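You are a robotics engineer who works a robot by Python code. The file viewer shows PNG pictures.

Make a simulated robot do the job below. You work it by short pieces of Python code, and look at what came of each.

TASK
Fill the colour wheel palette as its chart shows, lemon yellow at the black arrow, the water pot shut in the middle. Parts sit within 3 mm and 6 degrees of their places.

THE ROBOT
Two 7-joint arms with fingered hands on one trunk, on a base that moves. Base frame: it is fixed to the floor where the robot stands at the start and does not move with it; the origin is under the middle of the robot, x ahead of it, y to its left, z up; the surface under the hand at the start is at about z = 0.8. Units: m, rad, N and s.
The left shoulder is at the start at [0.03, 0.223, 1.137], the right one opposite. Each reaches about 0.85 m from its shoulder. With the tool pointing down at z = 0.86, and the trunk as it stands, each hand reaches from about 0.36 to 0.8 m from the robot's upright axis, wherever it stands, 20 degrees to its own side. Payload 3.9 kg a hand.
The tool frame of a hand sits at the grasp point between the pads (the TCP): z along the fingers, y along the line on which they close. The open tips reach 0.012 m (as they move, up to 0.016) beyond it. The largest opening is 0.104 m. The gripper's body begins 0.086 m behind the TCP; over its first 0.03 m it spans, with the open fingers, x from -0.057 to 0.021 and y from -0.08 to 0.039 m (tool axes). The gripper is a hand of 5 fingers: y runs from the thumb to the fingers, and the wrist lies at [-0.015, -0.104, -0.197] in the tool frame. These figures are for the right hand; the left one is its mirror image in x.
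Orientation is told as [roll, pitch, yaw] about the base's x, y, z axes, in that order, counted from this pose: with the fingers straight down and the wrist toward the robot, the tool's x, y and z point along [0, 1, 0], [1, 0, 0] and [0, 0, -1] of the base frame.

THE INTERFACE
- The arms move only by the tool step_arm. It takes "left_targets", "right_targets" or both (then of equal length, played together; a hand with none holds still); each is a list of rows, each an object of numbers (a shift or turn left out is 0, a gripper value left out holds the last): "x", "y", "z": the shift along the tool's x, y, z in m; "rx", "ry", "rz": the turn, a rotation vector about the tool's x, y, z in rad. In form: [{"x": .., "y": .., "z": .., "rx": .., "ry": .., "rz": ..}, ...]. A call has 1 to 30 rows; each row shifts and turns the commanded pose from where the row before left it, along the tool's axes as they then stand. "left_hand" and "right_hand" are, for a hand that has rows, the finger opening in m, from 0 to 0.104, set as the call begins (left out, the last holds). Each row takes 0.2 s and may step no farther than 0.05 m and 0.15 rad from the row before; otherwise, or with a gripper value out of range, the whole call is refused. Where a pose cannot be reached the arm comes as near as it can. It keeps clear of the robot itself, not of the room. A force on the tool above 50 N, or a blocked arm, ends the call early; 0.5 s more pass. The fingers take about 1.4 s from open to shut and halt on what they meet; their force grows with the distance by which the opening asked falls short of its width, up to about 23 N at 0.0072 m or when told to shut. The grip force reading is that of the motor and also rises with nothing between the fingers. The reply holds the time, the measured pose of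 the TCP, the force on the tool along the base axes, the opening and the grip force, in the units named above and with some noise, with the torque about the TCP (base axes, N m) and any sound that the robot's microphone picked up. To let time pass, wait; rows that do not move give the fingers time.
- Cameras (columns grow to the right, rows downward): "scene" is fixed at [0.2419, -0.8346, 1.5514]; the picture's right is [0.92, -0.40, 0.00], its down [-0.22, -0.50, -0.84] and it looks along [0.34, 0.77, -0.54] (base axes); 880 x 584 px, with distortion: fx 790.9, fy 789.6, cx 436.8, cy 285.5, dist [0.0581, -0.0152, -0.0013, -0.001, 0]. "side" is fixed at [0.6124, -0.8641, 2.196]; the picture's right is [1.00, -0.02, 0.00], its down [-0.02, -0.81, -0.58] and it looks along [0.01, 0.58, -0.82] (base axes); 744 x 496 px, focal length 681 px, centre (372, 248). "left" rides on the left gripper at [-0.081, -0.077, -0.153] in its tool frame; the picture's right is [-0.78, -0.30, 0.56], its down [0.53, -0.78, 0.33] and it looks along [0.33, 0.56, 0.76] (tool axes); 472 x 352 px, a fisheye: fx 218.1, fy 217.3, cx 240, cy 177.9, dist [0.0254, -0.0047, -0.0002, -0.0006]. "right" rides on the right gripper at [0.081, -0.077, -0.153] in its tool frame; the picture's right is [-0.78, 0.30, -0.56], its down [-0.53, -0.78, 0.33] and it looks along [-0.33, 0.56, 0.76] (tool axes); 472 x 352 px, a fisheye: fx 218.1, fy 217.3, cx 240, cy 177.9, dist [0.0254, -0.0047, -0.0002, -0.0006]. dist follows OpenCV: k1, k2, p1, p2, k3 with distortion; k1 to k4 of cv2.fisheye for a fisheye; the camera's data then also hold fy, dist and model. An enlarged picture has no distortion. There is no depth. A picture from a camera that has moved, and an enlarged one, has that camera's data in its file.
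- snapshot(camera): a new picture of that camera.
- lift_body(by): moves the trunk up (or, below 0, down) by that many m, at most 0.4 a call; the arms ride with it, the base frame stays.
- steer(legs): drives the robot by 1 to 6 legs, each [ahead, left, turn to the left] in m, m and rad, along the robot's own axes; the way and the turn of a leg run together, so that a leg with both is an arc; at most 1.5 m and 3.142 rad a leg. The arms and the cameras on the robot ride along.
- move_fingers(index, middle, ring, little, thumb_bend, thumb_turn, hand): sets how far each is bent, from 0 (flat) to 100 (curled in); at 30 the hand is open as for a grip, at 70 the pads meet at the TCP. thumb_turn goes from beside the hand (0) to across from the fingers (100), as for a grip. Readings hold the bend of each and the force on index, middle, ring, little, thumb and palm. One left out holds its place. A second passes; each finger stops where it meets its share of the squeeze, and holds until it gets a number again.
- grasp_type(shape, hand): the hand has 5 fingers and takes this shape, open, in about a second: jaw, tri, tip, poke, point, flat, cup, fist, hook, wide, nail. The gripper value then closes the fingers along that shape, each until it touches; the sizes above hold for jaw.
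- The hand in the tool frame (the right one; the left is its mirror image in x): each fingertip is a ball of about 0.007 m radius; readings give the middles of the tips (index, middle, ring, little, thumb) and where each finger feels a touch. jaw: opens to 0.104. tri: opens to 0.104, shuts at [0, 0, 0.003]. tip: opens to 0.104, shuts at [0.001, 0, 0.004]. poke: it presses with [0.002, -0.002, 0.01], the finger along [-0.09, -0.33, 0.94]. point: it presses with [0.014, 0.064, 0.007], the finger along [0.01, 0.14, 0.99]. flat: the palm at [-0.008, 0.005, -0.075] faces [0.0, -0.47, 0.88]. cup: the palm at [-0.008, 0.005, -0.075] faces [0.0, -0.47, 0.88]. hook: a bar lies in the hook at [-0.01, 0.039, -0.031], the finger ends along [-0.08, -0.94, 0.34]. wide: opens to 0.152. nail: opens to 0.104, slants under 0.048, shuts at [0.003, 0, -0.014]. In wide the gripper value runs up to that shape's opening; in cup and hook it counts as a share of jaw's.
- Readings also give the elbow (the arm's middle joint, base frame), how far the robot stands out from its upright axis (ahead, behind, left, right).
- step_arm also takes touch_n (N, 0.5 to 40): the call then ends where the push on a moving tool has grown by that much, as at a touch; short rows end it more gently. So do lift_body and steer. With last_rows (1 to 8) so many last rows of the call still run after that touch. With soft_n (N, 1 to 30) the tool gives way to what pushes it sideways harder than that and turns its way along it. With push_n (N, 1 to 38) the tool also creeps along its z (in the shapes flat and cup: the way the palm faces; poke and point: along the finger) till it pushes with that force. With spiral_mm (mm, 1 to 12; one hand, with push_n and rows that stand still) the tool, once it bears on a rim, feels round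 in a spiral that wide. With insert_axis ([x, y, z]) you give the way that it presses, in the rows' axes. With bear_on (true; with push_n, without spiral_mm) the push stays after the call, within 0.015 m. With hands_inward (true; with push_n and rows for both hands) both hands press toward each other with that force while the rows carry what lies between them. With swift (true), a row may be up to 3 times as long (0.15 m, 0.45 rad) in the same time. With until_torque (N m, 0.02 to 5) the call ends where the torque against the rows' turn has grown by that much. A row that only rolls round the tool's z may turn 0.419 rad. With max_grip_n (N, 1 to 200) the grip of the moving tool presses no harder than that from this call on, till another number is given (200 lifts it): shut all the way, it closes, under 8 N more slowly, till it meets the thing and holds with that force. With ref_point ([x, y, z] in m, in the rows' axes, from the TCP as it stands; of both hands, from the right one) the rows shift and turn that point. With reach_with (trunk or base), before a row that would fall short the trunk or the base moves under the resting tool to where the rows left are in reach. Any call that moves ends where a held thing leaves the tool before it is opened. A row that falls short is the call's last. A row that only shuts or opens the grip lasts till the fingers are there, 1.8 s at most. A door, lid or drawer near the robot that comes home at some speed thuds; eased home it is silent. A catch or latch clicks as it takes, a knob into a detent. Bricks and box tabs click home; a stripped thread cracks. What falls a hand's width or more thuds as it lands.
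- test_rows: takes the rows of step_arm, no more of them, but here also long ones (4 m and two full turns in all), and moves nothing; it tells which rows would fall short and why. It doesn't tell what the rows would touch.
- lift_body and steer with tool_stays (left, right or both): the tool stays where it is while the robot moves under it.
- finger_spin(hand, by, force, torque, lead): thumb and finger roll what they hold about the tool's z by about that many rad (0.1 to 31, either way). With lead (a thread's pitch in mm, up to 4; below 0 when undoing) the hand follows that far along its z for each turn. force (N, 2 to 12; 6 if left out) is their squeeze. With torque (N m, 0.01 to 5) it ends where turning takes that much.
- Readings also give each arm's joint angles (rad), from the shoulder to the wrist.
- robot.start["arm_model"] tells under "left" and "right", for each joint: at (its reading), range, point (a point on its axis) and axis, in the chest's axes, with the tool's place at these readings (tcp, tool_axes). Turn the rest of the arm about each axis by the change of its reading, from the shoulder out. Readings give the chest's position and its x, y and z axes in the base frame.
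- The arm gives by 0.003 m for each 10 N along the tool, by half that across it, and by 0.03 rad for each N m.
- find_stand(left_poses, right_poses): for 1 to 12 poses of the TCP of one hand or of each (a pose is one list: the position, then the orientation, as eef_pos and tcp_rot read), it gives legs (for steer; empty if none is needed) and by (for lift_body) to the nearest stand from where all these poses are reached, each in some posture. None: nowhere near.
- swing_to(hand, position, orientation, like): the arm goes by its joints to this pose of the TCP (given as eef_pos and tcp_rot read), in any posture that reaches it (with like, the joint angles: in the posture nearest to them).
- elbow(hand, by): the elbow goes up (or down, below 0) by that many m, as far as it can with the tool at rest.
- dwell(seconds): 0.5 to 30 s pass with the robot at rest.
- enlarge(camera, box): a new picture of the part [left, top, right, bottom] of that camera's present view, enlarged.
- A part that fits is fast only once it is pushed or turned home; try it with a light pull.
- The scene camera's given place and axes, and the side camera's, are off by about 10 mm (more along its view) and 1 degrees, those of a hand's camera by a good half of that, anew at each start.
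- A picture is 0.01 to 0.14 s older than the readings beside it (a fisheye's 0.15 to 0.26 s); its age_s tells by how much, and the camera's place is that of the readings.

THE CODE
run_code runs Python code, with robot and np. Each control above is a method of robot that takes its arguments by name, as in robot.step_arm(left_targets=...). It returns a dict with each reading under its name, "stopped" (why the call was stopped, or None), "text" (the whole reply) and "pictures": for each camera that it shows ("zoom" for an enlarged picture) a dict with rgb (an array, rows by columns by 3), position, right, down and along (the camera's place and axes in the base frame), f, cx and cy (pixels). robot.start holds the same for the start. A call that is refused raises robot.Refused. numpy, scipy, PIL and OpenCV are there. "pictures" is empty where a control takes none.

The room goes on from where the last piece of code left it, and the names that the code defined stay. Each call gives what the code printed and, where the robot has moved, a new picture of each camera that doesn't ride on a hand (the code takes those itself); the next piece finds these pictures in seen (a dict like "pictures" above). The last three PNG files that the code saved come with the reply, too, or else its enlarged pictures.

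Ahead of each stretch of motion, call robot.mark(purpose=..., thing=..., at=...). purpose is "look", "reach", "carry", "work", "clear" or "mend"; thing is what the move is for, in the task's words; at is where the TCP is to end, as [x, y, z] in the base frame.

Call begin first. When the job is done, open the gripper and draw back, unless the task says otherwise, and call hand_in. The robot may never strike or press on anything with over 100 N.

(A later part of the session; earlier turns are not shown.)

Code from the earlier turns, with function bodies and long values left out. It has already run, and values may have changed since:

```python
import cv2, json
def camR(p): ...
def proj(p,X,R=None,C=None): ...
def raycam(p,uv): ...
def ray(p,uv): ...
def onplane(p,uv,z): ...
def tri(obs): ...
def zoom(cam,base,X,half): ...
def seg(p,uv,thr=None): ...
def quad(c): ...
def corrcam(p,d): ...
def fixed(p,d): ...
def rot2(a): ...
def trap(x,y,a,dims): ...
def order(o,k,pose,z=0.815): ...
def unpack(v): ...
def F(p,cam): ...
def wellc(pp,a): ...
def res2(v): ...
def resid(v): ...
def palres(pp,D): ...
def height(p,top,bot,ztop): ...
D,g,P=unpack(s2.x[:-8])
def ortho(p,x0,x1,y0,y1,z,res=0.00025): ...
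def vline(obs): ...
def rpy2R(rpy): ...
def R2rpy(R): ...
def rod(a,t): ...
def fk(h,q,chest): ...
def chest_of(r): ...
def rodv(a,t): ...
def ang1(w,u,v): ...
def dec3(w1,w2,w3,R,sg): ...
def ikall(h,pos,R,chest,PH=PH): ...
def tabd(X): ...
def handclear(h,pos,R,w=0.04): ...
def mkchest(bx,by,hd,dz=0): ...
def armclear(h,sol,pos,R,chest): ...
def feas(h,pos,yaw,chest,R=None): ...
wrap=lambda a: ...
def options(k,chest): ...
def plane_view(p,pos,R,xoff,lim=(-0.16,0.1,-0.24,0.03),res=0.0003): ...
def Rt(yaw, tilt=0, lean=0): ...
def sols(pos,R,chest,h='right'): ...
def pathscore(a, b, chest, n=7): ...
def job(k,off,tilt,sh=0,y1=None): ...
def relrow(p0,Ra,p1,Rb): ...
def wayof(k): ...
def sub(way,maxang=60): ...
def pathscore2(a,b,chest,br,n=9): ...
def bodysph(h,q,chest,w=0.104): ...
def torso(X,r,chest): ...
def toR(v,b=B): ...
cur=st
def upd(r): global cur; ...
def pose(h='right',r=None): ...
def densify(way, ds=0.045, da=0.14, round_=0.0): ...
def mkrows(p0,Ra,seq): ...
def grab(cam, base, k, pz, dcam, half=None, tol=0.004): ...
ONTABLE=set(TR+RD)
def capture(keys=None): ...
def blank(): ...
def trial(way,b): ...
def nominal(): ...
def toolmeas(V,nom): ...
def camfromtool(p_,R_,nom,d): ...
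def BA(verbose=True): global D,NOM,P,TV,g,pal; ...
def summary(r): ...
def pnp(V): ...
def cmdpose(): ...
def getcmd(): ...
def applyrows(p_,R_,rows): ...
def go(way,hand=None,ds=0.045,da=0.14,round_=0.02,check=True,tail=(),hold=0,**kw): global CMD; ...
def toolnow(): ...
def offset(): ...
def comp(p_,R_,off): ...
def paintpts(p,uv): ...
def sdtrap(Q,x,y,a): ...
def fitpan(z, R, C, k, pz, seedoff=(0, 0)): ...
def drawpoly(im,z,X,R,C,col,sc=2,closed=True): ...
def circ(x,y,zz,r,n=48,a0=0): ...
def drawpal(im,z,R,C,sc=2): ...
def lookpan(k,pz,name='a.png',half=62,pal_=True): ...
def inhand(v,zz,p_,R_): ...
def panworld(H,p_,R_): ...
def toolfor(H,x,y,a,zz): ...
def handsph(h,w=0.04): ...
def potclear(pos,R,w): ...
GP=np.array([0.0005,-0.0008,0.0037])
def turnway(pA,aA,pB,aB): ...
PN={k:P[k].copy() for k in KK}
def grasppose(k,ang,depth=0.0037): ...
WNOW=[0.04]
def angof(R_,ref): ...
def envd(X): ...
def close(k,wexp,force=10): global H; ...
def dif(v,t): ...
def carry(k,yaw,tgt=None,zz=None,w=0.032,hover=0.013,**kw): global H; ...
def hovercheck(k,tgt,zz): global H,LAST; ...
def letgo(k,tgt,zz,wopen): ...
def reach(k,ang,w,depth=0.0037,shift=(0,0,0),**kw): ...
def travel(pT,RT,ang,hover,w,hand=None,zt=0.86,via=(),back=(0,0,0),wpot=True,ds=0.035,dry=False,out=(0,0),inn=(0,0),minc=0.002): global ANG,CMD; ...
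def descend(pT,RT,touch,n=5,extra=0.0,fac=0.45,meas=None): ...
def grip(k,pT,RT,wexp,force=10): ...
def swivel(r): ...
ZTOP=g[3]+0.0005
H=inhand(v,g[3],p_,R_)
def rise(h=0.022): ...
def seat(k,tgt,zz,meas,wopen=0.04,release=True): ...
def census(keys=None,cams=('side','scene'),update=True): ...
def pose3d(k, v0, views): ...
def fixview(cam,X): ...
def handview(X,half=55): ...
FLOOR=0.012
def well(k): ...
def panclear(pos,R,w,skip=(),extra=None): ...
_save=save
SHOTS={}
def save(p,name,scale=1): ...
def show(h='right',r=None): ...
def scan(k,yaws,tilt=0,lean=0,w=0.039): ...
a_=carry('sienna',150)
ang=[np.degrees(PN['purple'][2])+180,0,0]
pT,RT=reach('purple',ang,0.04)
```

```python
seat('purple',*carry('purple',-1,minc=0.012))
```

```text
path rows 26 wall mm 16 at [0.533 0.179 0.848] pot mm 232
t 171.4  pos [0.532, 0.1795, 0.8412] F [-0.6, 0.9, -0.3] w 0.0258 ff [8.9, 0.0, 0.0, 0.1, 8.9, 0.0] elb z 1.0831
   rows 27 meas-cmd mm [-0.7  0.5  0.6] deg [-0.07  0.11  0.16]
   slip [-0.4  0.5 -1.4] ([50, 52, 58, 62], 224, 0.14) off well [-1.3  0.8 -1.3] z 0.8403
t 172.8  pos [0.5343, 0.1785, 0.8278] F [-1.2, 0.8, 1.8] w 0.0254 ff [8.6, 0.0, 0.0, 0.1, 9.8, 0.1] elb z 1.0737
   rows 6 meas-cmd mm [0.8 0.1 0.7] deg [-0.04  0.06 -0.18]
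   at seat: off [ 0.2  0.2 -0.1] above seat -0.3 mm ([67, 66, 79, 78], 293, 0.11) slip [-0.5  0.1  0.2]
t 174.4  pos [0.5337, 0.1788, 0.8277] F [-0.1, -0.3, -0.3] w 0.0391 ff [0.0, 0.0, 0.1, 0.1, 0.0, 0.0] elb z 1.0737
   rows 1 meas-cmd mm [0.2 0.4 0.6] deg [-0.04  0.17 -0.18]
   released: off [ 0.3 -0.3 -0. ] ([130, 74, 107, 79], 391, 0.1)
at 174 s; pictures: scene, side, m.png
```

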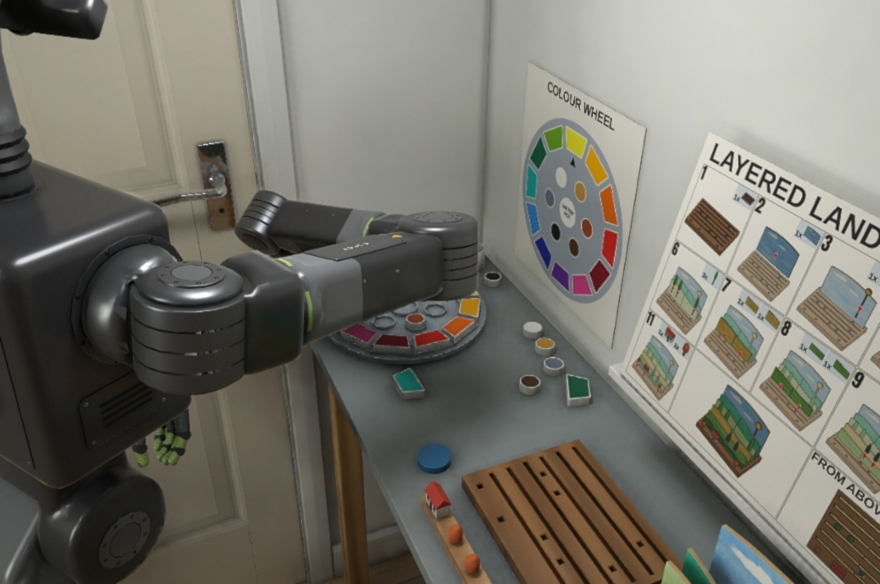

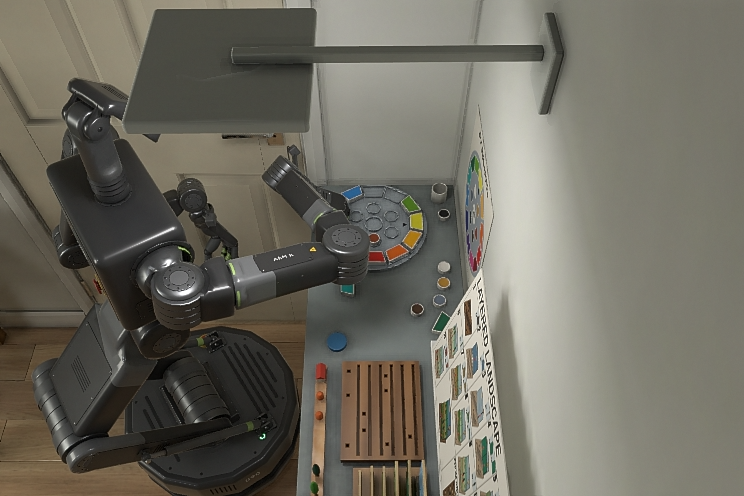

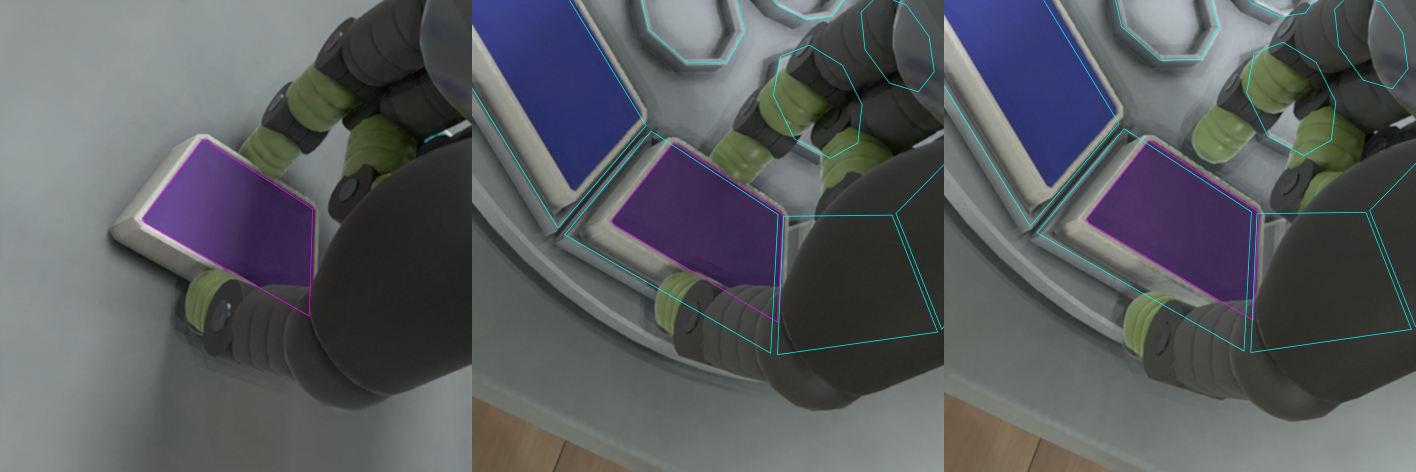

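```python
ang=[np.degrees(PN['teal'][2]),0,3]
pT,RT=reach('teal',ang,0.04,depth=0.0038,out=(0.004,-0.008))
grip('teal',pT,RT,0.0285)
a_=carry('teal',89,back=(0,-0.003,0),inn=(0,-0.012)); print(cur.get('right_touch'))
```

```text
fixed cameras: {'teal': array([-0.1, -0. , -0.1])}
   path rows 9 wall mm 22 at [0.535 0.176 0.834] pot mm 228
t 176.9  pos [0.5723, -0.0018, 0.8369] F [-0.4, -0.1, -0.1] w 0.039 ff [0.0, 0.0, 0.0, 0.0, 0.1, 0.0] elb z 1.1129
   rows 10 meas-cmd mm [-0.1 -0.3  0.4] deg [-0.11  0.02 -0.09]
   from hover: pan off its mapped place [-0.8  0.6 -0.2] ([122, 84, 58, 41], 316, 0.24)
t 178.7  pos [0.5733, -0.003, 0.8157] F [0.3, 0.0, -0.3] w 0.039 ff [0.1, 0.0, 0.1, 0.1, 0.0, 0.0] elb z 1.1019
   rows 6 meas-cmd mm [ 0.9 -1.5  0.5] deg [-0.12  0.04 -0.13]
   grasp err (tool mm) [-2.1  0.9 -0.4]
t 180.1  pos [0.5732, -0.0029, 0.8156] F [0.4, -0.4, 0.0] w 0.0265 ff [9.6, 0.0, 0.1, 0.1, 9.5, 0.0] elb z 1.1019
   rows 1 meas-cmd mm [ 0.8 -1.4  0.4] deg [-0.12  0.04 -0.13]
   pan moved [ 1.3 -1.6  0.4] ([111, 105, 4, 3], 324, 0.12) in hand [1.  0.  0.7] touch [[-0.0002, 0.0171, 0.0042], None, None, None, [0.0004, -0.0155, 0.0033]]
   path rows 15 wall mm 12 at [0.644 0.283 0.848] pot mm 106
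t 184.1  pos [0.646, 0.2839, 0.8436] F [-0.7, -0.3, -0.1] w 0.0262 ff [9.3, 0.0, 0.2, 0.0, 9.4, 0.0] elb z 1.1138
   rows 16 meas-cmd mm [2.4 1.4 2.8] deg [-0.11  0.04 -0.15]
   slip [ 0.1 -0.7 -0.7] ([56, 83, 41, 40], 221, 0.23) off well [ 1.7 -2.8 -0.9] z 0.8421
[[-0.0002, 0.0145, 0.0047], None, None, None, [-0.0003, -0.0172, 0.0033]]
at 184 s; pictures: scene, side, m.png
```

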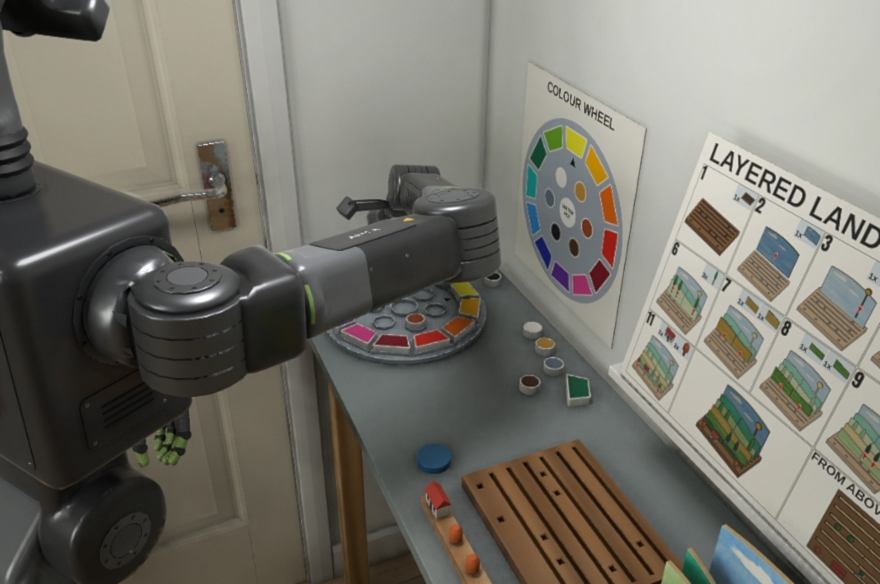

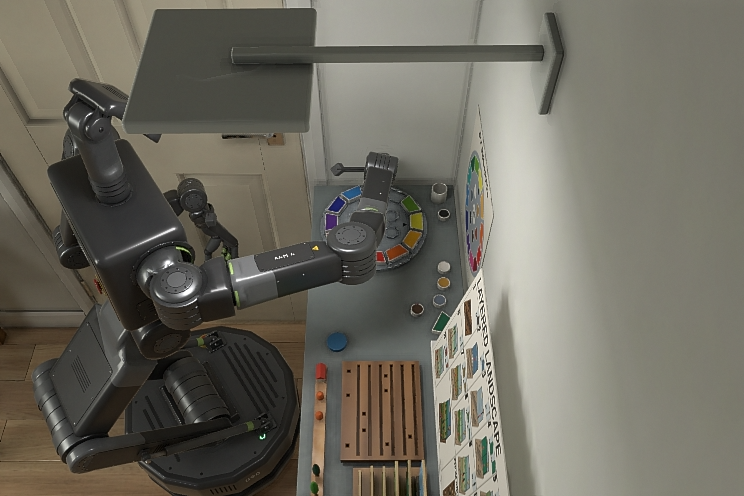

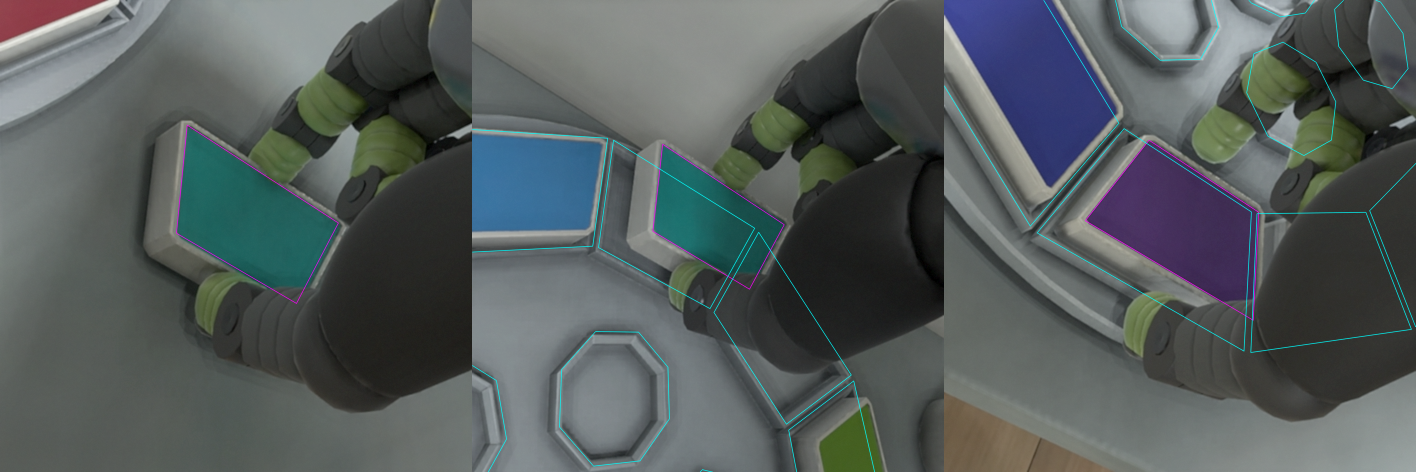

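```python
seat('teal',*a_,wopen=0.038); print(cur.get('right_touch'))
for tl in(10,15,20,25):
    ang=[np.degrees(PN['dgreen'][2])-90,tl,0]; pT,RT=grasppose('dgreen',ang); print(tl,panclear(pT,RT,0.056,['dgreen']),handclear('right',pT,RT,0.056),handclear('right',pT+[0,0,0.045],RT,0.056))
scan('brown',(0,30,45,60,75,90,105))
scan('grey',(0,15,30,45,60),w=0.038); scan('grey',(45,60,90),tilt=20)
```

```text
t 185.5  pos [0.644, 0.2848, 0.8291] F [0.6, 0.3, -0.7] w 0.0262 ff [9.7, 0.0, 0.0, 0.0, 9.7, 0.1] elb z 1.1057
   rows 6 meas-cmd mm [ 1.2 -1.   2.8] deg [-0.05  0.01 -0.04]
   at seat: off [-0.2 -1.1  0.4] above seat 1.4 mm ([98, 104, 51, 34], 304, 0.23) slip [-0.1  0.3  0.3]
t 187.3  pos [0.6435, 0.2858, 0.8268] F [0.1, 1.0, 0.3] w 0.0354 ff [0.1, 0.1, 0.1, 0.0, 0.0, 0.0] elb z 1.1036
   rows 1 meas-cmd mm [ 0.7 -0.   0.5] deg [-0.05  0.01 -0.04]
   released: off [-0.3 -0.2  0.7] ([111, 105, 99, 70], 385, 0.17)
None
10 (np.float64(8.2), 'grey') 9.793799499927675e-05 0.005125371058646308
15 (np.float64(7.0), 'grey') 0.009416573501660594 0.009416573501660594
20 (np.float64(5.7), 'grey') 0.013928585996448759 0.013928585996448759
25 (np.float64(4.5), 'grey') 0.018627069403498016 0.018627069403498016
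brown 0 pick (np.float64(7.2), 'grey') wall 68 pot 291 | place (np.float64(5.2), 'pink') wall 80
brown 30 pick (np.float64(5.4), 'grey') wall 63 pot 292 | place (np.float64(2.0), 'pink') wall 100
brown 45 pick (np.float64(10.2), 'grey') wall 50 pot 286 | place (np.float64(3.3), 'pink') wall 124
brown 60 pick (np.float64(17.1), 'grey') wall 28 pot 283 | place (np.float64(6.3), 'pink') wall 141
brown 75 pick (np.float64(24.0), 'grey') wall 13 pot 283 | place (np.float64(10.1), 'crimson') wall 139
brown 90 pick (np.float64(26.4), 'grey') wall 8 pot 286 | place (np.float64(13.3), 'crimson') wall 139
brown 105 pick (np.float64(23.3), 'dgreen') wall 13 pot 283 | place (np.float64(12.1), 'sienna') wall 142
grey 0 pick (np.float64(9.5), 'brown') wall 15 pot 250 | place (np.float64(24.3), 'lblue') wall 2
grey 15 pick (np.float64(6.0), 'brown') wall 17 pot 273 | place (np.float64(21.2), 'teal') wall 27
grey 30 pick (np.float64(6.2), 'brown') wall 9 pot 265 | place (np.float64(13.9), 'teal') wall 55
grey 45 pick (np.float64(3.3), 'ochre') wall 3 pot 258 | place (np.float64(8.1), 'teal') wall 68
grey 60 pick (np.float64(-1.7), 'ochre') wall -0 pot 254 | place (np.float64(4.1), 'teal') wall 63
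grey 45 pick (np.float64(-0.2), 'ochre') wall 18 pot 244 | place (np.float64(4.2), 'teal') wall 50
grey 60 pick (np.float64(-3.5), 'ochre') wall 18 pot 248 | place (np.float64(1.4), 'teal') wall 53
grey 90 pick (np.float64(-5.3), 'dgreen') wall 24 pot 255 | place (np.float64(0.5), 'teal') wall 62
at 187 s; pictures: scene, side, m.png
```

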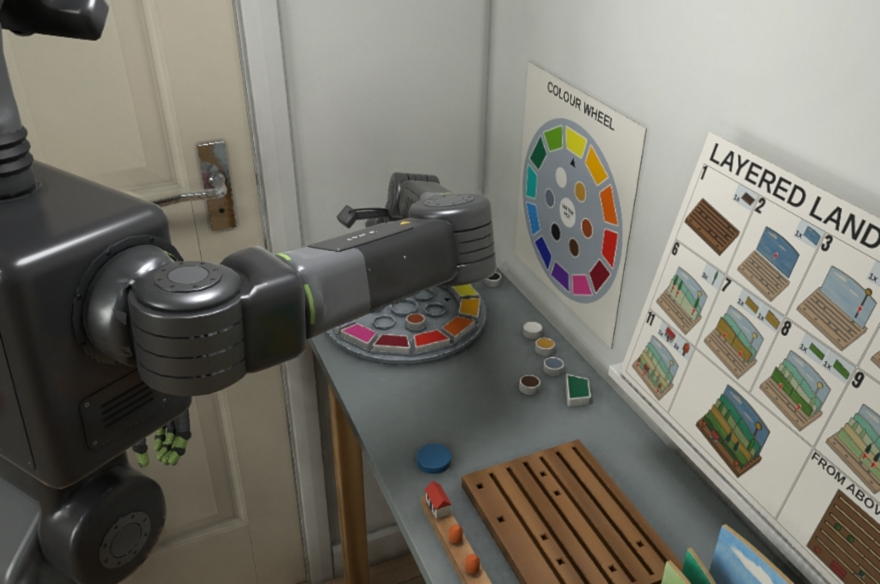

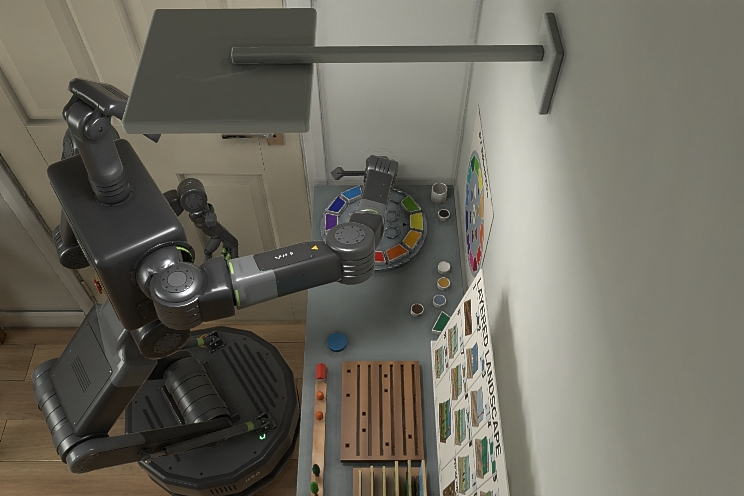

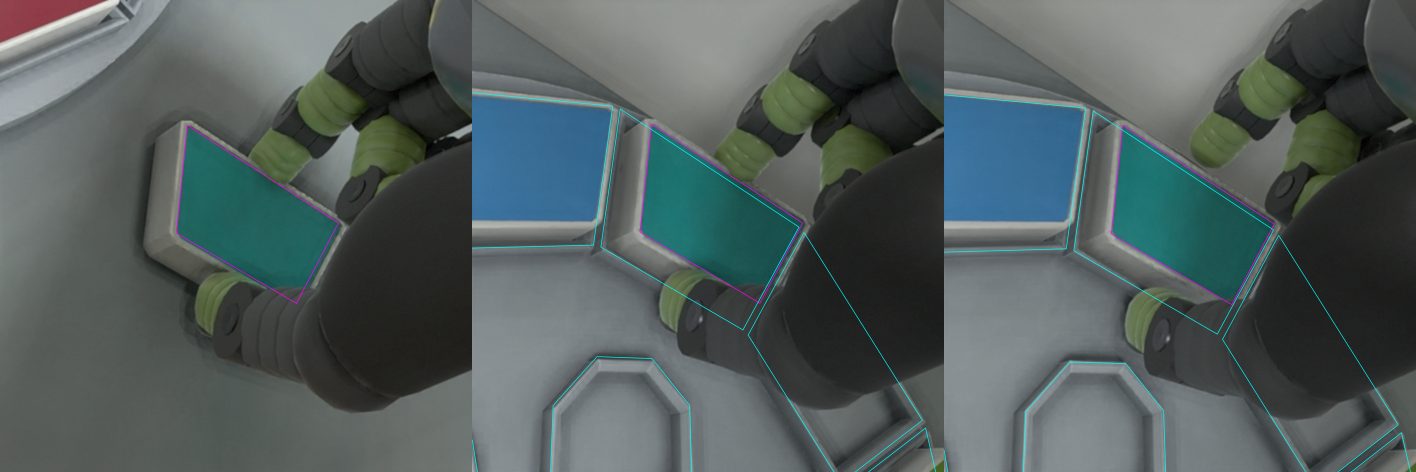

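```python
WNOW[0]=0.038
pT,RT=reach('brown',[68,0,0],0.0415,out=(0,-0.004))
grip('brown',pT,RT,0.0265)
a_=carry('brown',85); print(cur.get('right_touch'),H['t'])
H['t']=H['t']+[-0.0002,0.0003,0]
seat('brown',*a_)
```

```text
fixed cameras: {'brown': array([0.1, 0.2, 0. ])}
   path rows 14 wall mm 9 at [0.643 0.283 0.835] pot mm 102
t 191.1  pos [0.7351, -0.073, 0.8362] F [0.0, -0.5, -0.1] w 0.0375 ff [0.0, 0.1, 0.0, 0.1, 0.0, 0.0] elb z 1.1386
   rows 15 meas-cmd mm [-0.6  0.4 -0.4] deg [ 0.12  0.14 -0.1 ]
   from hover: pan off its mapped place [-0.4  0.8  0. ] (208, 208, 0.15)
t 192.6  pos [0.7364, -0.0722, 0.815] F [-0.6, 0.5, 0.1] w 0.0375 ff [0.0, 0.1, 0.0, 0.0, 0.1, 0.1] elb z 1.1305
   rows 6 meas-cmd mm [ 0.3  1.1 -0.3] deg [ 0.19  0.24 -0.15]
   grasp err (tool mm) [-0.3  0.5  0.9]
t 194.0  pos [0.7365, -0.0725, 0.8152] F [0.2, 0.1, 0.0] w 0.0278 ff [9.2, 0.1, 0.1, 0.1, 9.0, 0.1] elb z 1.1312
   rows 1 meas-cmd mm [ 0.4  0.8 -0.1] deg [ 0.19  0.24 -0.15]
   pan moved [-0.2  0.3  0. ] (188, 217, 0.19) in hand [ 1.3 -0.9 -0.2] touch [[0.0004, 0.0136, 0.0032], None, None, None, [-0.0001, -0.0144, 0.0027]]
   path rows 11 wall mm 24 at [ 0.736 -0.073  0.823] pot mm 172
t 197.1  pos [0.597, 0.1538, 0.8403] F [1.3, 0.2, -0.7] w 0.0264 ff [9.0, 0.0, 0.1, 0.0, 8.9, 0.0] elb z 1.1468
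   rows 12 meas-cmd mm [1.1 0.6 0.4] deg [ 0.19 -0.25 -0.26]
   slip [-0.3 -0.1  0. ] (86, 120, 0.18) off well [ 0.5 -0.6 -0.3] z 0.84
[[0.0015, 0.0133, 0.0034], None, None, None, [0.0002, -0.0158, 0.0031]] [ 0.0015 -0.001  -0.0002]
t 198.8 STOP pos [0.5959, 0.1525, 0.8281] F [0.8, 0.7, 1.6] w 0.0268 ff [11.5, 0.0, 0.0, 0.1, 9.0, 0.1] elb z 1.1379
   !! ["stopped in row 6 (right hand): the force on the tool changed by as much as was asked; the commanded pose now lies on the row's line, as far along as the tool got"]
   rows 6 meas-cmd mm [-1.1 -0.4  0.7] deg [-0.09 -0.08  0.1 ]
   at seat: off [ 0.1 -0.7  0.2] above seat 1.0 mm (121, 207, 0.19) slip [-0.1 -0.2  0. ]
t 200.4  pos [0.5964, 0.1527, 0.828] F [-0.3, 0.5, -0.2] w 0.0417 ff [0.0, 0.1, 0.0, 0.0, 0.0, 0.1] elb z 1.1379
   rows 1 meas-cmd mm [-0.6 -0.2  0.6] deg [-0.15 -0.08  0.1 ]
   released: off [-0.3 -0.8  0. ] (146, 252, 0.21)
at 200 s; pictures: scene, side, m.png
```

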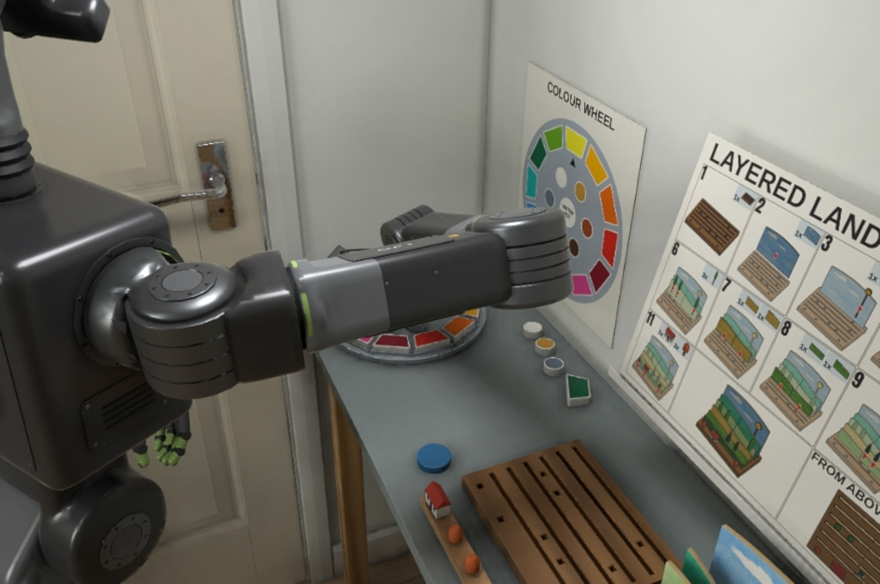

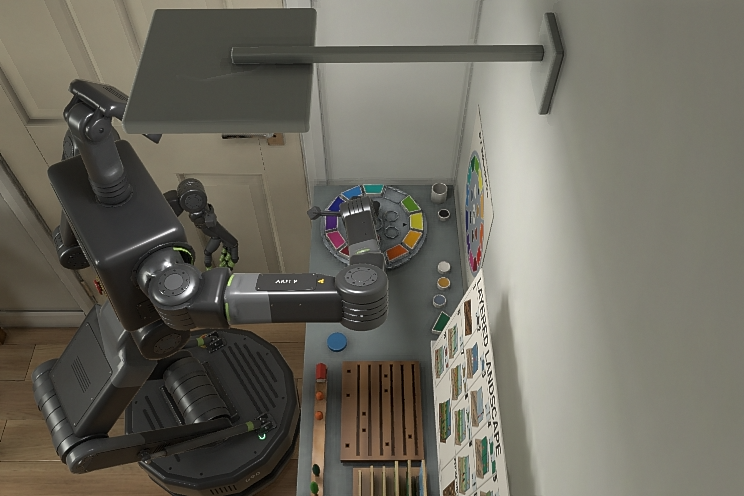

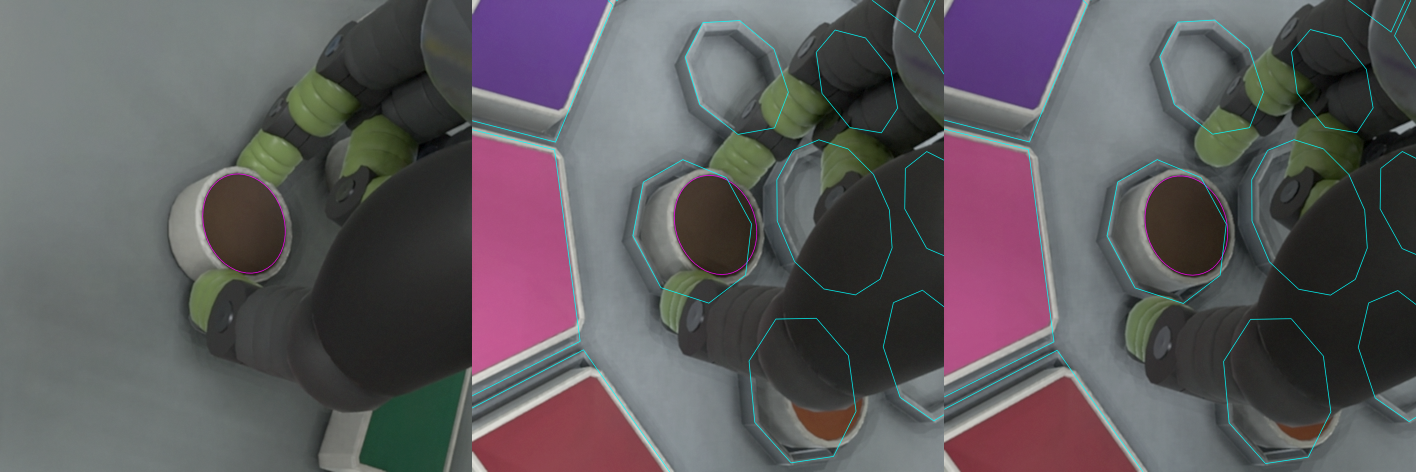

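```python
rise()
ang=[np.degrees(PN['dgreen'][2])-90,19,0]
pT,RT=reach('dgreen',ang,0.056,depth=0.0035,inn=(-0.01,0),zt=0.858)
grip('dgreen',pT,RT,0.044)
TMP=np.array([0.69,-0.022,np.radians(78)])
a_=carry('dgreen',-12,tgt=TMP,zz=g[3],w=0.048,hover=0.01,out=(-0.008,0),zt=0.85)
```

```text
t 201.2  pos [0.5994, 0.1504, 0.8516] F [0.4, -0.1, 0.8] w 0.0417 ff [0.1, 0.1, 0.0, 0.0, 0.1, 0.1] elb z 1.1519
   rows 2 meas-cmd mm [ 2.4 -2.5  2.2] deg [-0.15 -0.08  0.1 ]
   fixed cameras: {'dgreen': array([ 0. ,  0.2, -0. ])}
   path rows 12 wall mm 13 at [ 0.792 -0.113  0.837] pot mm 175
t 204.6  pos [0.7923, -0.1118, 0.8365] F [0.4, -0.2, 0.4] w 0.0534 ff [0.0, 0.0, 0.1, 0.0, 0.1, 0.0] elb z 1.1429
   rows 13 meas-cmd mm [ 0.2  0.8 -0.2] deg [ 0.01 -0.1   0.02]
   from hover: pan off its mapped place [-0.1  1.9 -0.1] ([143, 63, 98, 64], 370, 0.14)
t 206.2  pos [0.7915, -0.112, 0.8158] F [0.1, -0.3, -0.4] w 0.0534 ff [0.0, 0.0, 0.0, 0.0, 0.0, 0.1] elb z 1.1367
   rows 6 meas-cmd mm [-0.8  1.2  0.3] deg [ 0.05 -0.11  0.09]
   grasp err (tool mm) [ 1.7 -0.2 -0.6]
t 207.3  pos [0.7916, -0.112, 0.8158] F [0.1, -1.3, 0.8] w 0.0441 ff [9.8, 0.0, 0.1, 0.0, 9.8, 0.0] elb z 1.1367
   rows 1 meas-cmd mm [-0.7  1.2  0.3] deg [ 0.05 -0.11  0.09]
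   pan moved [ 0.   1.3 -0.6] ([175, 12, 89, 38], 337, 0.17) in hand [-1.4  0.5  1.2] touch [[0.0001, 0.0259, 0.0027], None, None, None, [0.0018, -0.0239, 0.0036]]
   path rows 13 wall mm 15 at [ 0.79  -0.113  0.824] pot mm 212
t 210.9  pos [0.6914, -0.0189, 0.8254] F [0.3, 0.0, -0.4] w 0.0441 ff [10.0, 0.0, 0.1, 0.1, 9.9, 0.0] elb z 1.1176
   rows 14 meas-cmd mm [ 1.6  1.3 -0.3] deg [ 0.09 -0.06  0.14]
   slip [0.1 0.4 0.5] ([142, 6, 87, 33], 275, 0.2) off well [1.  0.9 0.6] z 0.8248
at 211 s; pictures: scene, side, m.png
```

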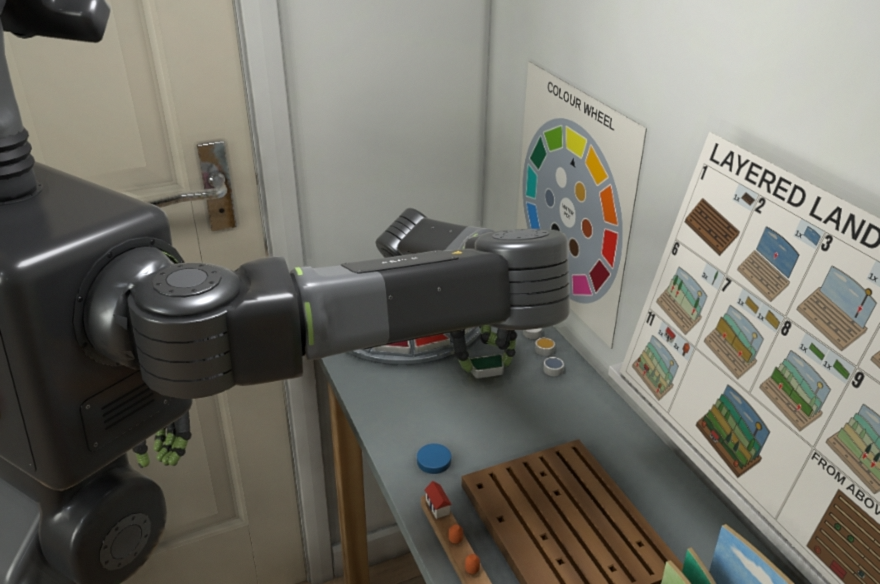

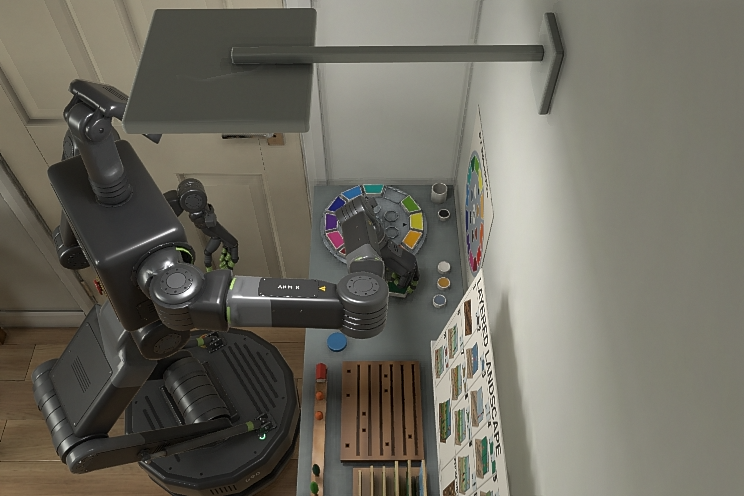

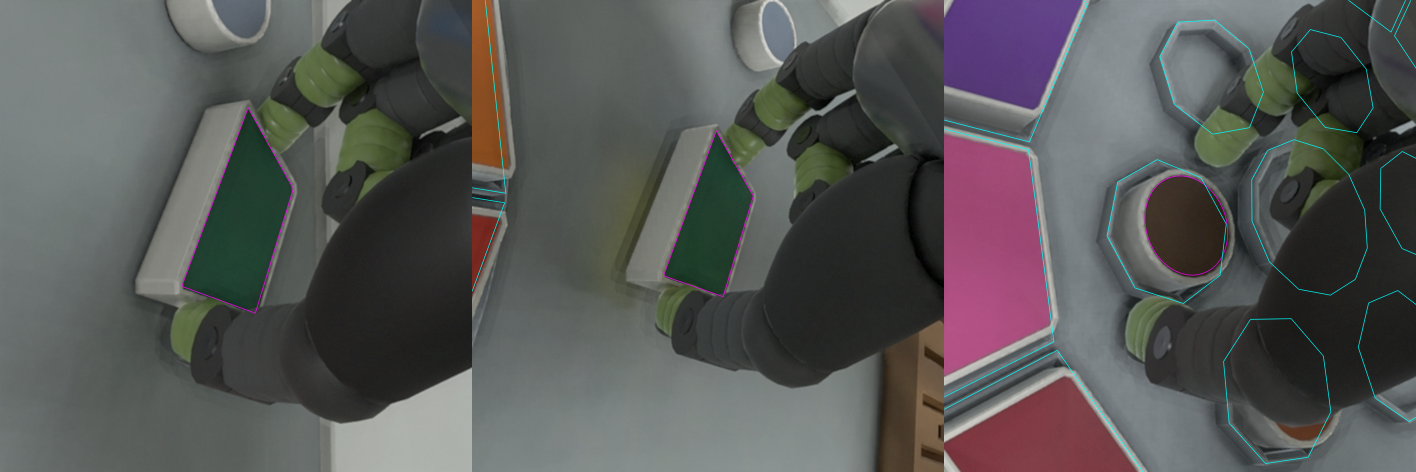

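```python
pT,RT=toolfor(H,*TMP,g[3]); descend(pT,RT,3,n=3,extra=0.0006,meas=a_[2])
letgo('dgreen',TMP,g[3],0.056); ONTABLE.add('dgreen')
rise(0.022)
print(census(['dgreen']))
ang=[np.degrees(PN['dgreen'][2]),0,0]; pT,RT=grasppose('dgreen',ang); print(ang,panclear(pT,RT,0.04,['dgreen']))
pT,RT=reach('dgreen',ang,0.04,zt=0.845)
grip('dgreen',pT,RT,0.0275)
seat('dgreen',*carry('dgreen',59))
```

```text
t 211.9  pos [0.6895, -0.0213, 0.8164] F [-0.3, -0.1, 0.5] w 0.0433 ff [9.5, 0.0, 0.1, 0.0, 9.2, 0.0] elb z 1.1125
   rows 4 meas-cmd mm [ 0.1 -0.5  1.1] deg [ 0.13 -0.12  0.03]
t 213.5  pos [0.6906, -0.0206, 0.8156] F [-0.2, 0.1, -0.9] w 0.0566 ff [0.0, 0.0, 0.0, 0.1, 0.0, 0.0] elb z 1.1102
   rows 1 meas-cmd mm [1.2 0.2 0.3] deg [ 0.01 -0.09  0.03]
   released: off [-0.3  0.2  0.3] ([176, 70, 117, 76], 447, 0.17)
t 214.4  pos [0.6902, -0.0209, 0.8374] F [-0.9, 1.0, 0.4] w 0.0566 ff [0.0, 0.0, 0.1, 0.0, 0.0, 0.0] elb z 1.1276
   rows 2 meas-cmd mm [ 0.8 -0.1  0.1] deg [ 0.13 -0.12  0.03]
{'dgreen': None}
[np.float64(78.28275441053425), 0, 0] (np.float64(29.3), 'palette')
   fixed cameras: {'dgreen': None}
   path rows 14 wall mm 76 at [ 0.69  -0.021  0.837] pot mm 225
t 217.6  pos [0.6902, -0.0217, 0.8376] F [0.4, 1.0, 0.4] w 0.0381 ff [0.0, 0.0, 0.0, 0.0, 0.0, 0.0] elb z 1.1421
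   rows 15 meas-cmd mm [-0.2 -0.6  1. ] deg [0.03 0.17 0.16]
   from hover: pan off its mapped place [ 0.1 -1.1 -0.1] ([118, 82, 58, 1], 314, 0.16)
t 219.7  pos [0.6904, -0.0216, 0.814] F [0.2, -0.3, -0.3] w 0.0381 ff [0.0, 0.1, 0.0, 0.0, 0.1, 0.1] elb z 1.1365
   rows 6 meas-cmd mm [-0.3 -0.9 -0.7] deg [0.08 0.21 0.1 ]
   grasp err (tool mm) [-0.1 -0.8  1.7]
t 221.1  pos [0.6905, -0.0217, 0.8139] F [0.2, 0.3, -0.3] w 0.0282 ff [8.5, 0.0, 0.0, 0.0, 8.5, 0.1] elb z 1.1365
   rows 1 meas-cmd mm [-0.2 -1.  -0.8] deg [0.08 0.21 0.1 ]
   pan moved [ 1.2 -2.1  0.5] ([104, 106, 52, 0], 270, 0.15) in hand [-0.9 -1.7 -1.3] touch [[0.001, 0.0156, 0.0036], None, None, None, [-0.0002, -0.0174, 0.0036]]
   path rows 12 wall mm 22 at [0.697 0.272 0.846] pot mm 52
t 224.4  pos [0.6947, 0.2723, 0.8408] F [0.1, -0.3, -0.7] w 0.0282 ff [8.6, 0.0, 0.1, 0.0, 8.5, 0.0] elb z 1.1365
   rows 13 meas-cmd mm [-1.8  0.5  2. ] deg [-0.03 -0.24  0.12]
   slip [0.3 0.2 0.6] ([46, 86, 19, 1], 276, 0.19) off well [-1.   0.3  0.8] z 0.8416
t 225.8  pos [0.6958, 0.271, 0.8269] F [0.5, 0.6, 1.8] w 0.0282 ff [10.0, 0.1, 0.1, 0.1, 8.6, 0.0] elb z 1.1291
   rows 6 meas-cmd mm [-1.  -0.6  2.3] deg [ 0.04 -0.09  0.24]
   at seat: off [-0.2 -0.6 -0. ] above seat 0.9 mm ([120, 107, 35, 0], 264, 0.16) slip [ 0.  -0.1 -0.1]
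t 227.3  pos [0.6958, 0.2699, 0.8258] F [-1.1, 1.4, -0.2] w 0.0394 ff [0.0, 0.0, 0.0, 0.0, 0.0, 0.1] elb z 1.1296
   rows 1 meas-cmd mm [-1.  -1.7  1.2] deg [-0.06 -0.15  0.18]
   released: off [-0.6 -1.1  0.1] ([133, 107, 87, 0], 362, 0.24)
at 227 s; pictures: scene, side, m.png
```

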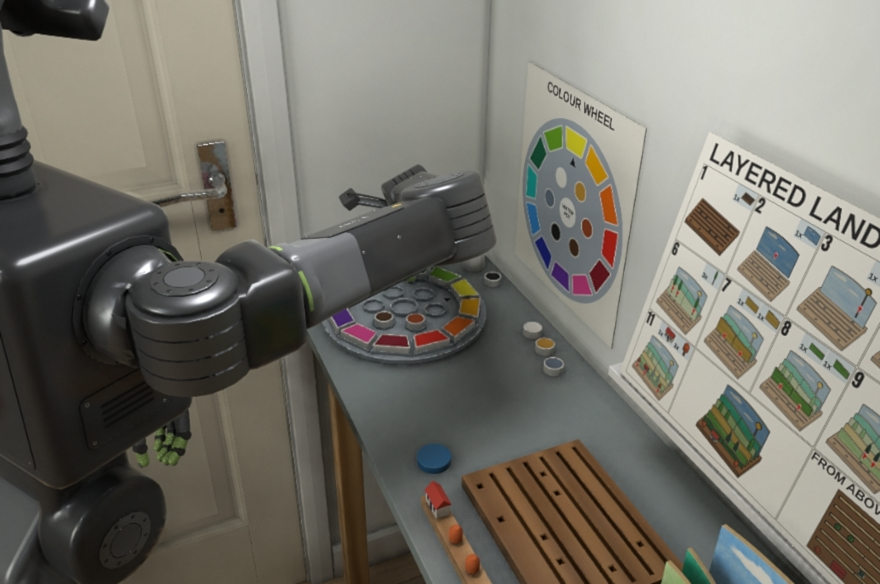

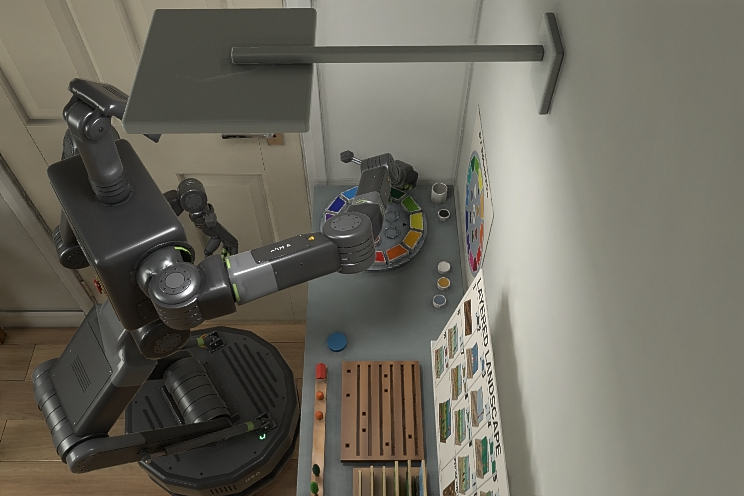

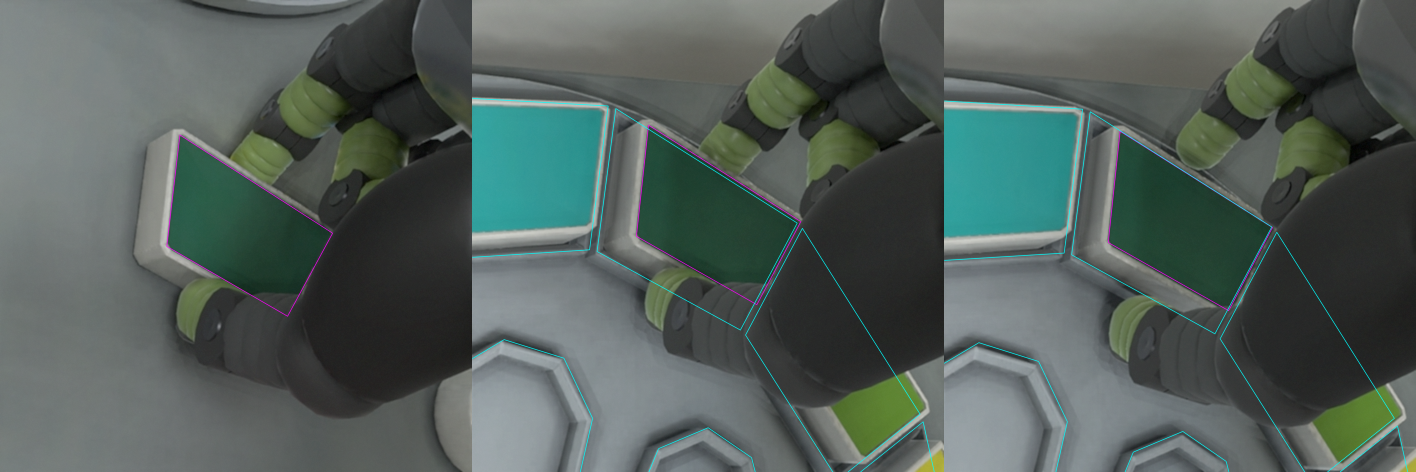

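```python
z,R,C=fixview('side',[0.80,0.0,0.815]); save(z,'s1.png')
r=robot.enlarge(camera='side',box=[300,40,620,290]); save(r['pictures']['zoom'],'s2.png')
r=robot.snapshot(camera='scene'); save(r['pictures']['scene'],'s3.png')
print(census(['grey','ochre','white','black']))
scan('grey',[-15,0,15,30,45,60])
scan('ochre',[0,15,30,45,60,75,90])
scan('white',[0,15,30,45,60,75,90])
```

```text
{'grey': array([0. , 0.2, 0. ]), 'ochre': array([0. , 0.1, 0. ]), 'white': None, 'black': array([-0.1,  0.1,  0. ])}
grey -15 pick (np.float64(33.4), 'ochre') wall 14 pot 227 | place (np.float64(17.5), 'lblue') wall -18
grey 0 pick (np.float64(26.5), 'ochre') wall 14 pot 250 | place (np.float64(18.7), 'dgreen') wall 2
grey 15 pick (np.float64(18.6), 'ochre') wall 17 pot 273 | place (np.float64(12.7), 'dgreen') wall 27
grey 30 pick (np.float64(10.4), 'ochre') wall 9 pot 265 | place (np.float64(8.7), 'dgreen') wall 55
grey 45 pick (np.float64(3.0), 'ochre') wall 3 pot 258 | place (np.float64(6.4), 'dgreen') wall 67
grey 60 pick (np.float64(-2.0), 'ochre') wall -0 pot 254 | place (np.float64(3.8), 'teal') wall 63
ochre 0 pick (np.float64(25.6), 'grey') wall 1 pot 208 | place (np.float64(4.9), 'sienna') wall 80
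ochre 15 pick (np.float64(18.5), 'grey') wall 4 pot 226 | place (np.float64(-0.0), 'sienna') wall 105
ochre 30 pick (np.float64(11.1), 'grey') wall -4 pot 218 | place (np.float64(-1.4), 'sienna') wall 117
ochre 45 pick (np.float64(4.1), 'grey') wall -11 pot 210 | place (np.float64(1.5), 'sienna') wall 111
ochre 60 pick (np.float64(-2.2), 'white') wall -14 pot 205 | place (np.float64(7.5), 'sienna') wall 108
ochre 75 pick (np.float64(-6.1), 'white') wall -13 pot 203 | place (np.float64(14.8), 'sienna') wall 109
ochre 90 pick (np.float64(-6.0), 'white') wall -28 pot 204 | place (np.float64(12.9), 'orange') wall 93
white 0 pick (np.float64(26.5), 'ochre') wall -3 pot 175 | place (np.float64(3.8), 'lgreen') wall 28
white 15 pick (np.float64(19.8), 'ochre') wall -0 pot 181 | place (np.float64(1.9), 'lgreen') wall 53
white 30 pick (np.float64(12.7), 'ochre') wall -8 pot 172 | place (np.float64(1.5), 'lgreen') wall 81
white 45 pick (np.float64(5.3), 'ochre') wall -15 pot 165 | place (np.float64(3.1), 'lgreen') wall 93
white 60 pick (np.float64(-1.5), 'ochre') wall -18 pot 159 | place (np.float64(6.3), 'dgreen') wall 89
white 75 pick (np.float64(-5.8), 'ochre') wall -17 pot 157 | place (np.float64(8.1), 'dgreen') wall 87
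white 90 pick (np.float64(-6.0), 'ochre') wall -32 pot 157 | place (np.float64(11.9), 'dgreen') wall 87
at 227 s; pictures: s1.png, s2.png, s3.png
```

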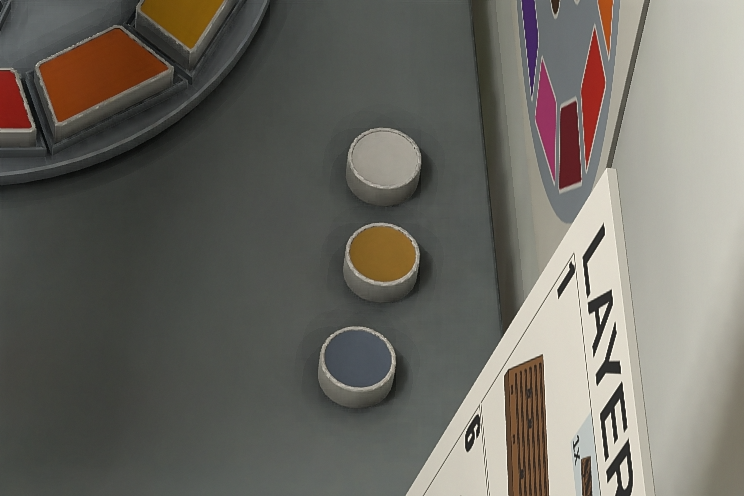

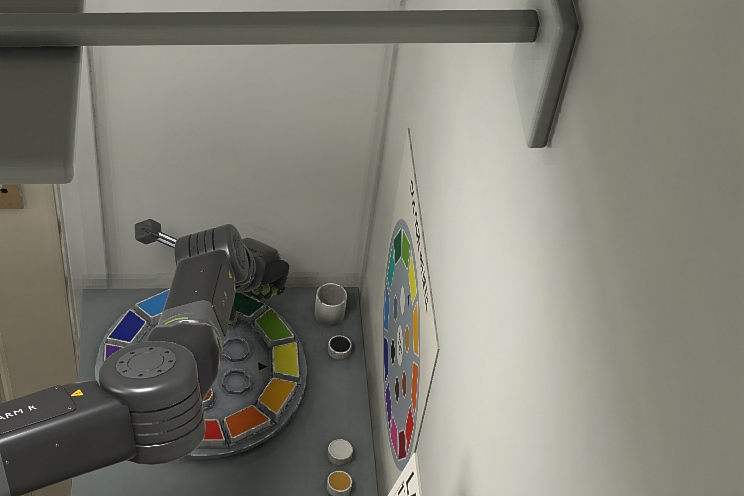

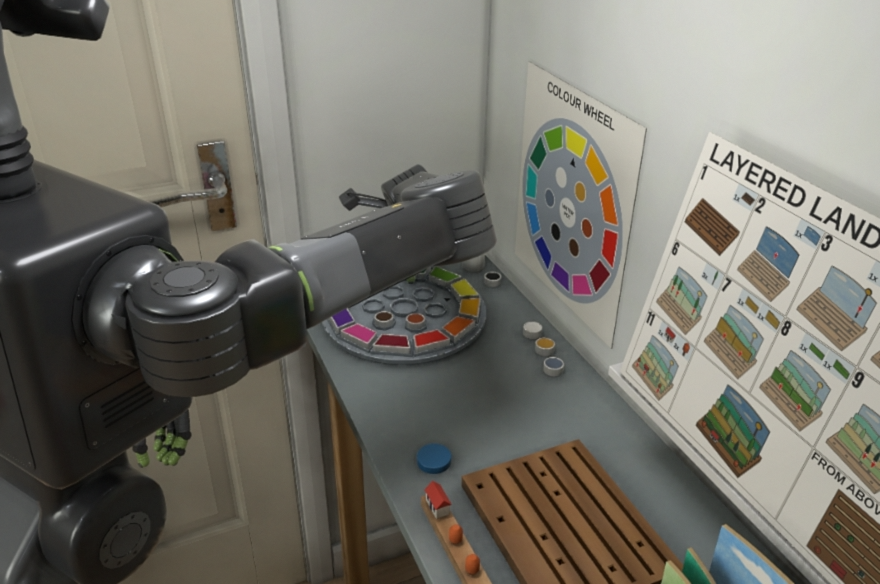

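```python
pT,RT=reach('grey',[14,0,0],0.04)
```

```text
fixed cameras: {'grey': array([0. , 0.2, 0. ])}
   path rows 13 wall mm 17 at [ 0.79  -0.052  0.844] pot mm 48
t 230.9  pos [0.7892, -0.0529, 0.836] F [-0.1, -0.5, -0.2] w 0.0399 ff [0.0, 0.0, 0.1, 0.1, 0.0, 0.0] elb z 1.1589
   rows 14 meas-cmd mm [-1.1 -1.4 -0.6] deg [0.32 0.14 0.27]
   from hover: pan off its mapped place [-1.4  0.8  0. ] (149, 215, 0.24)
at 231 s; pictures: scene, side, m.png
```

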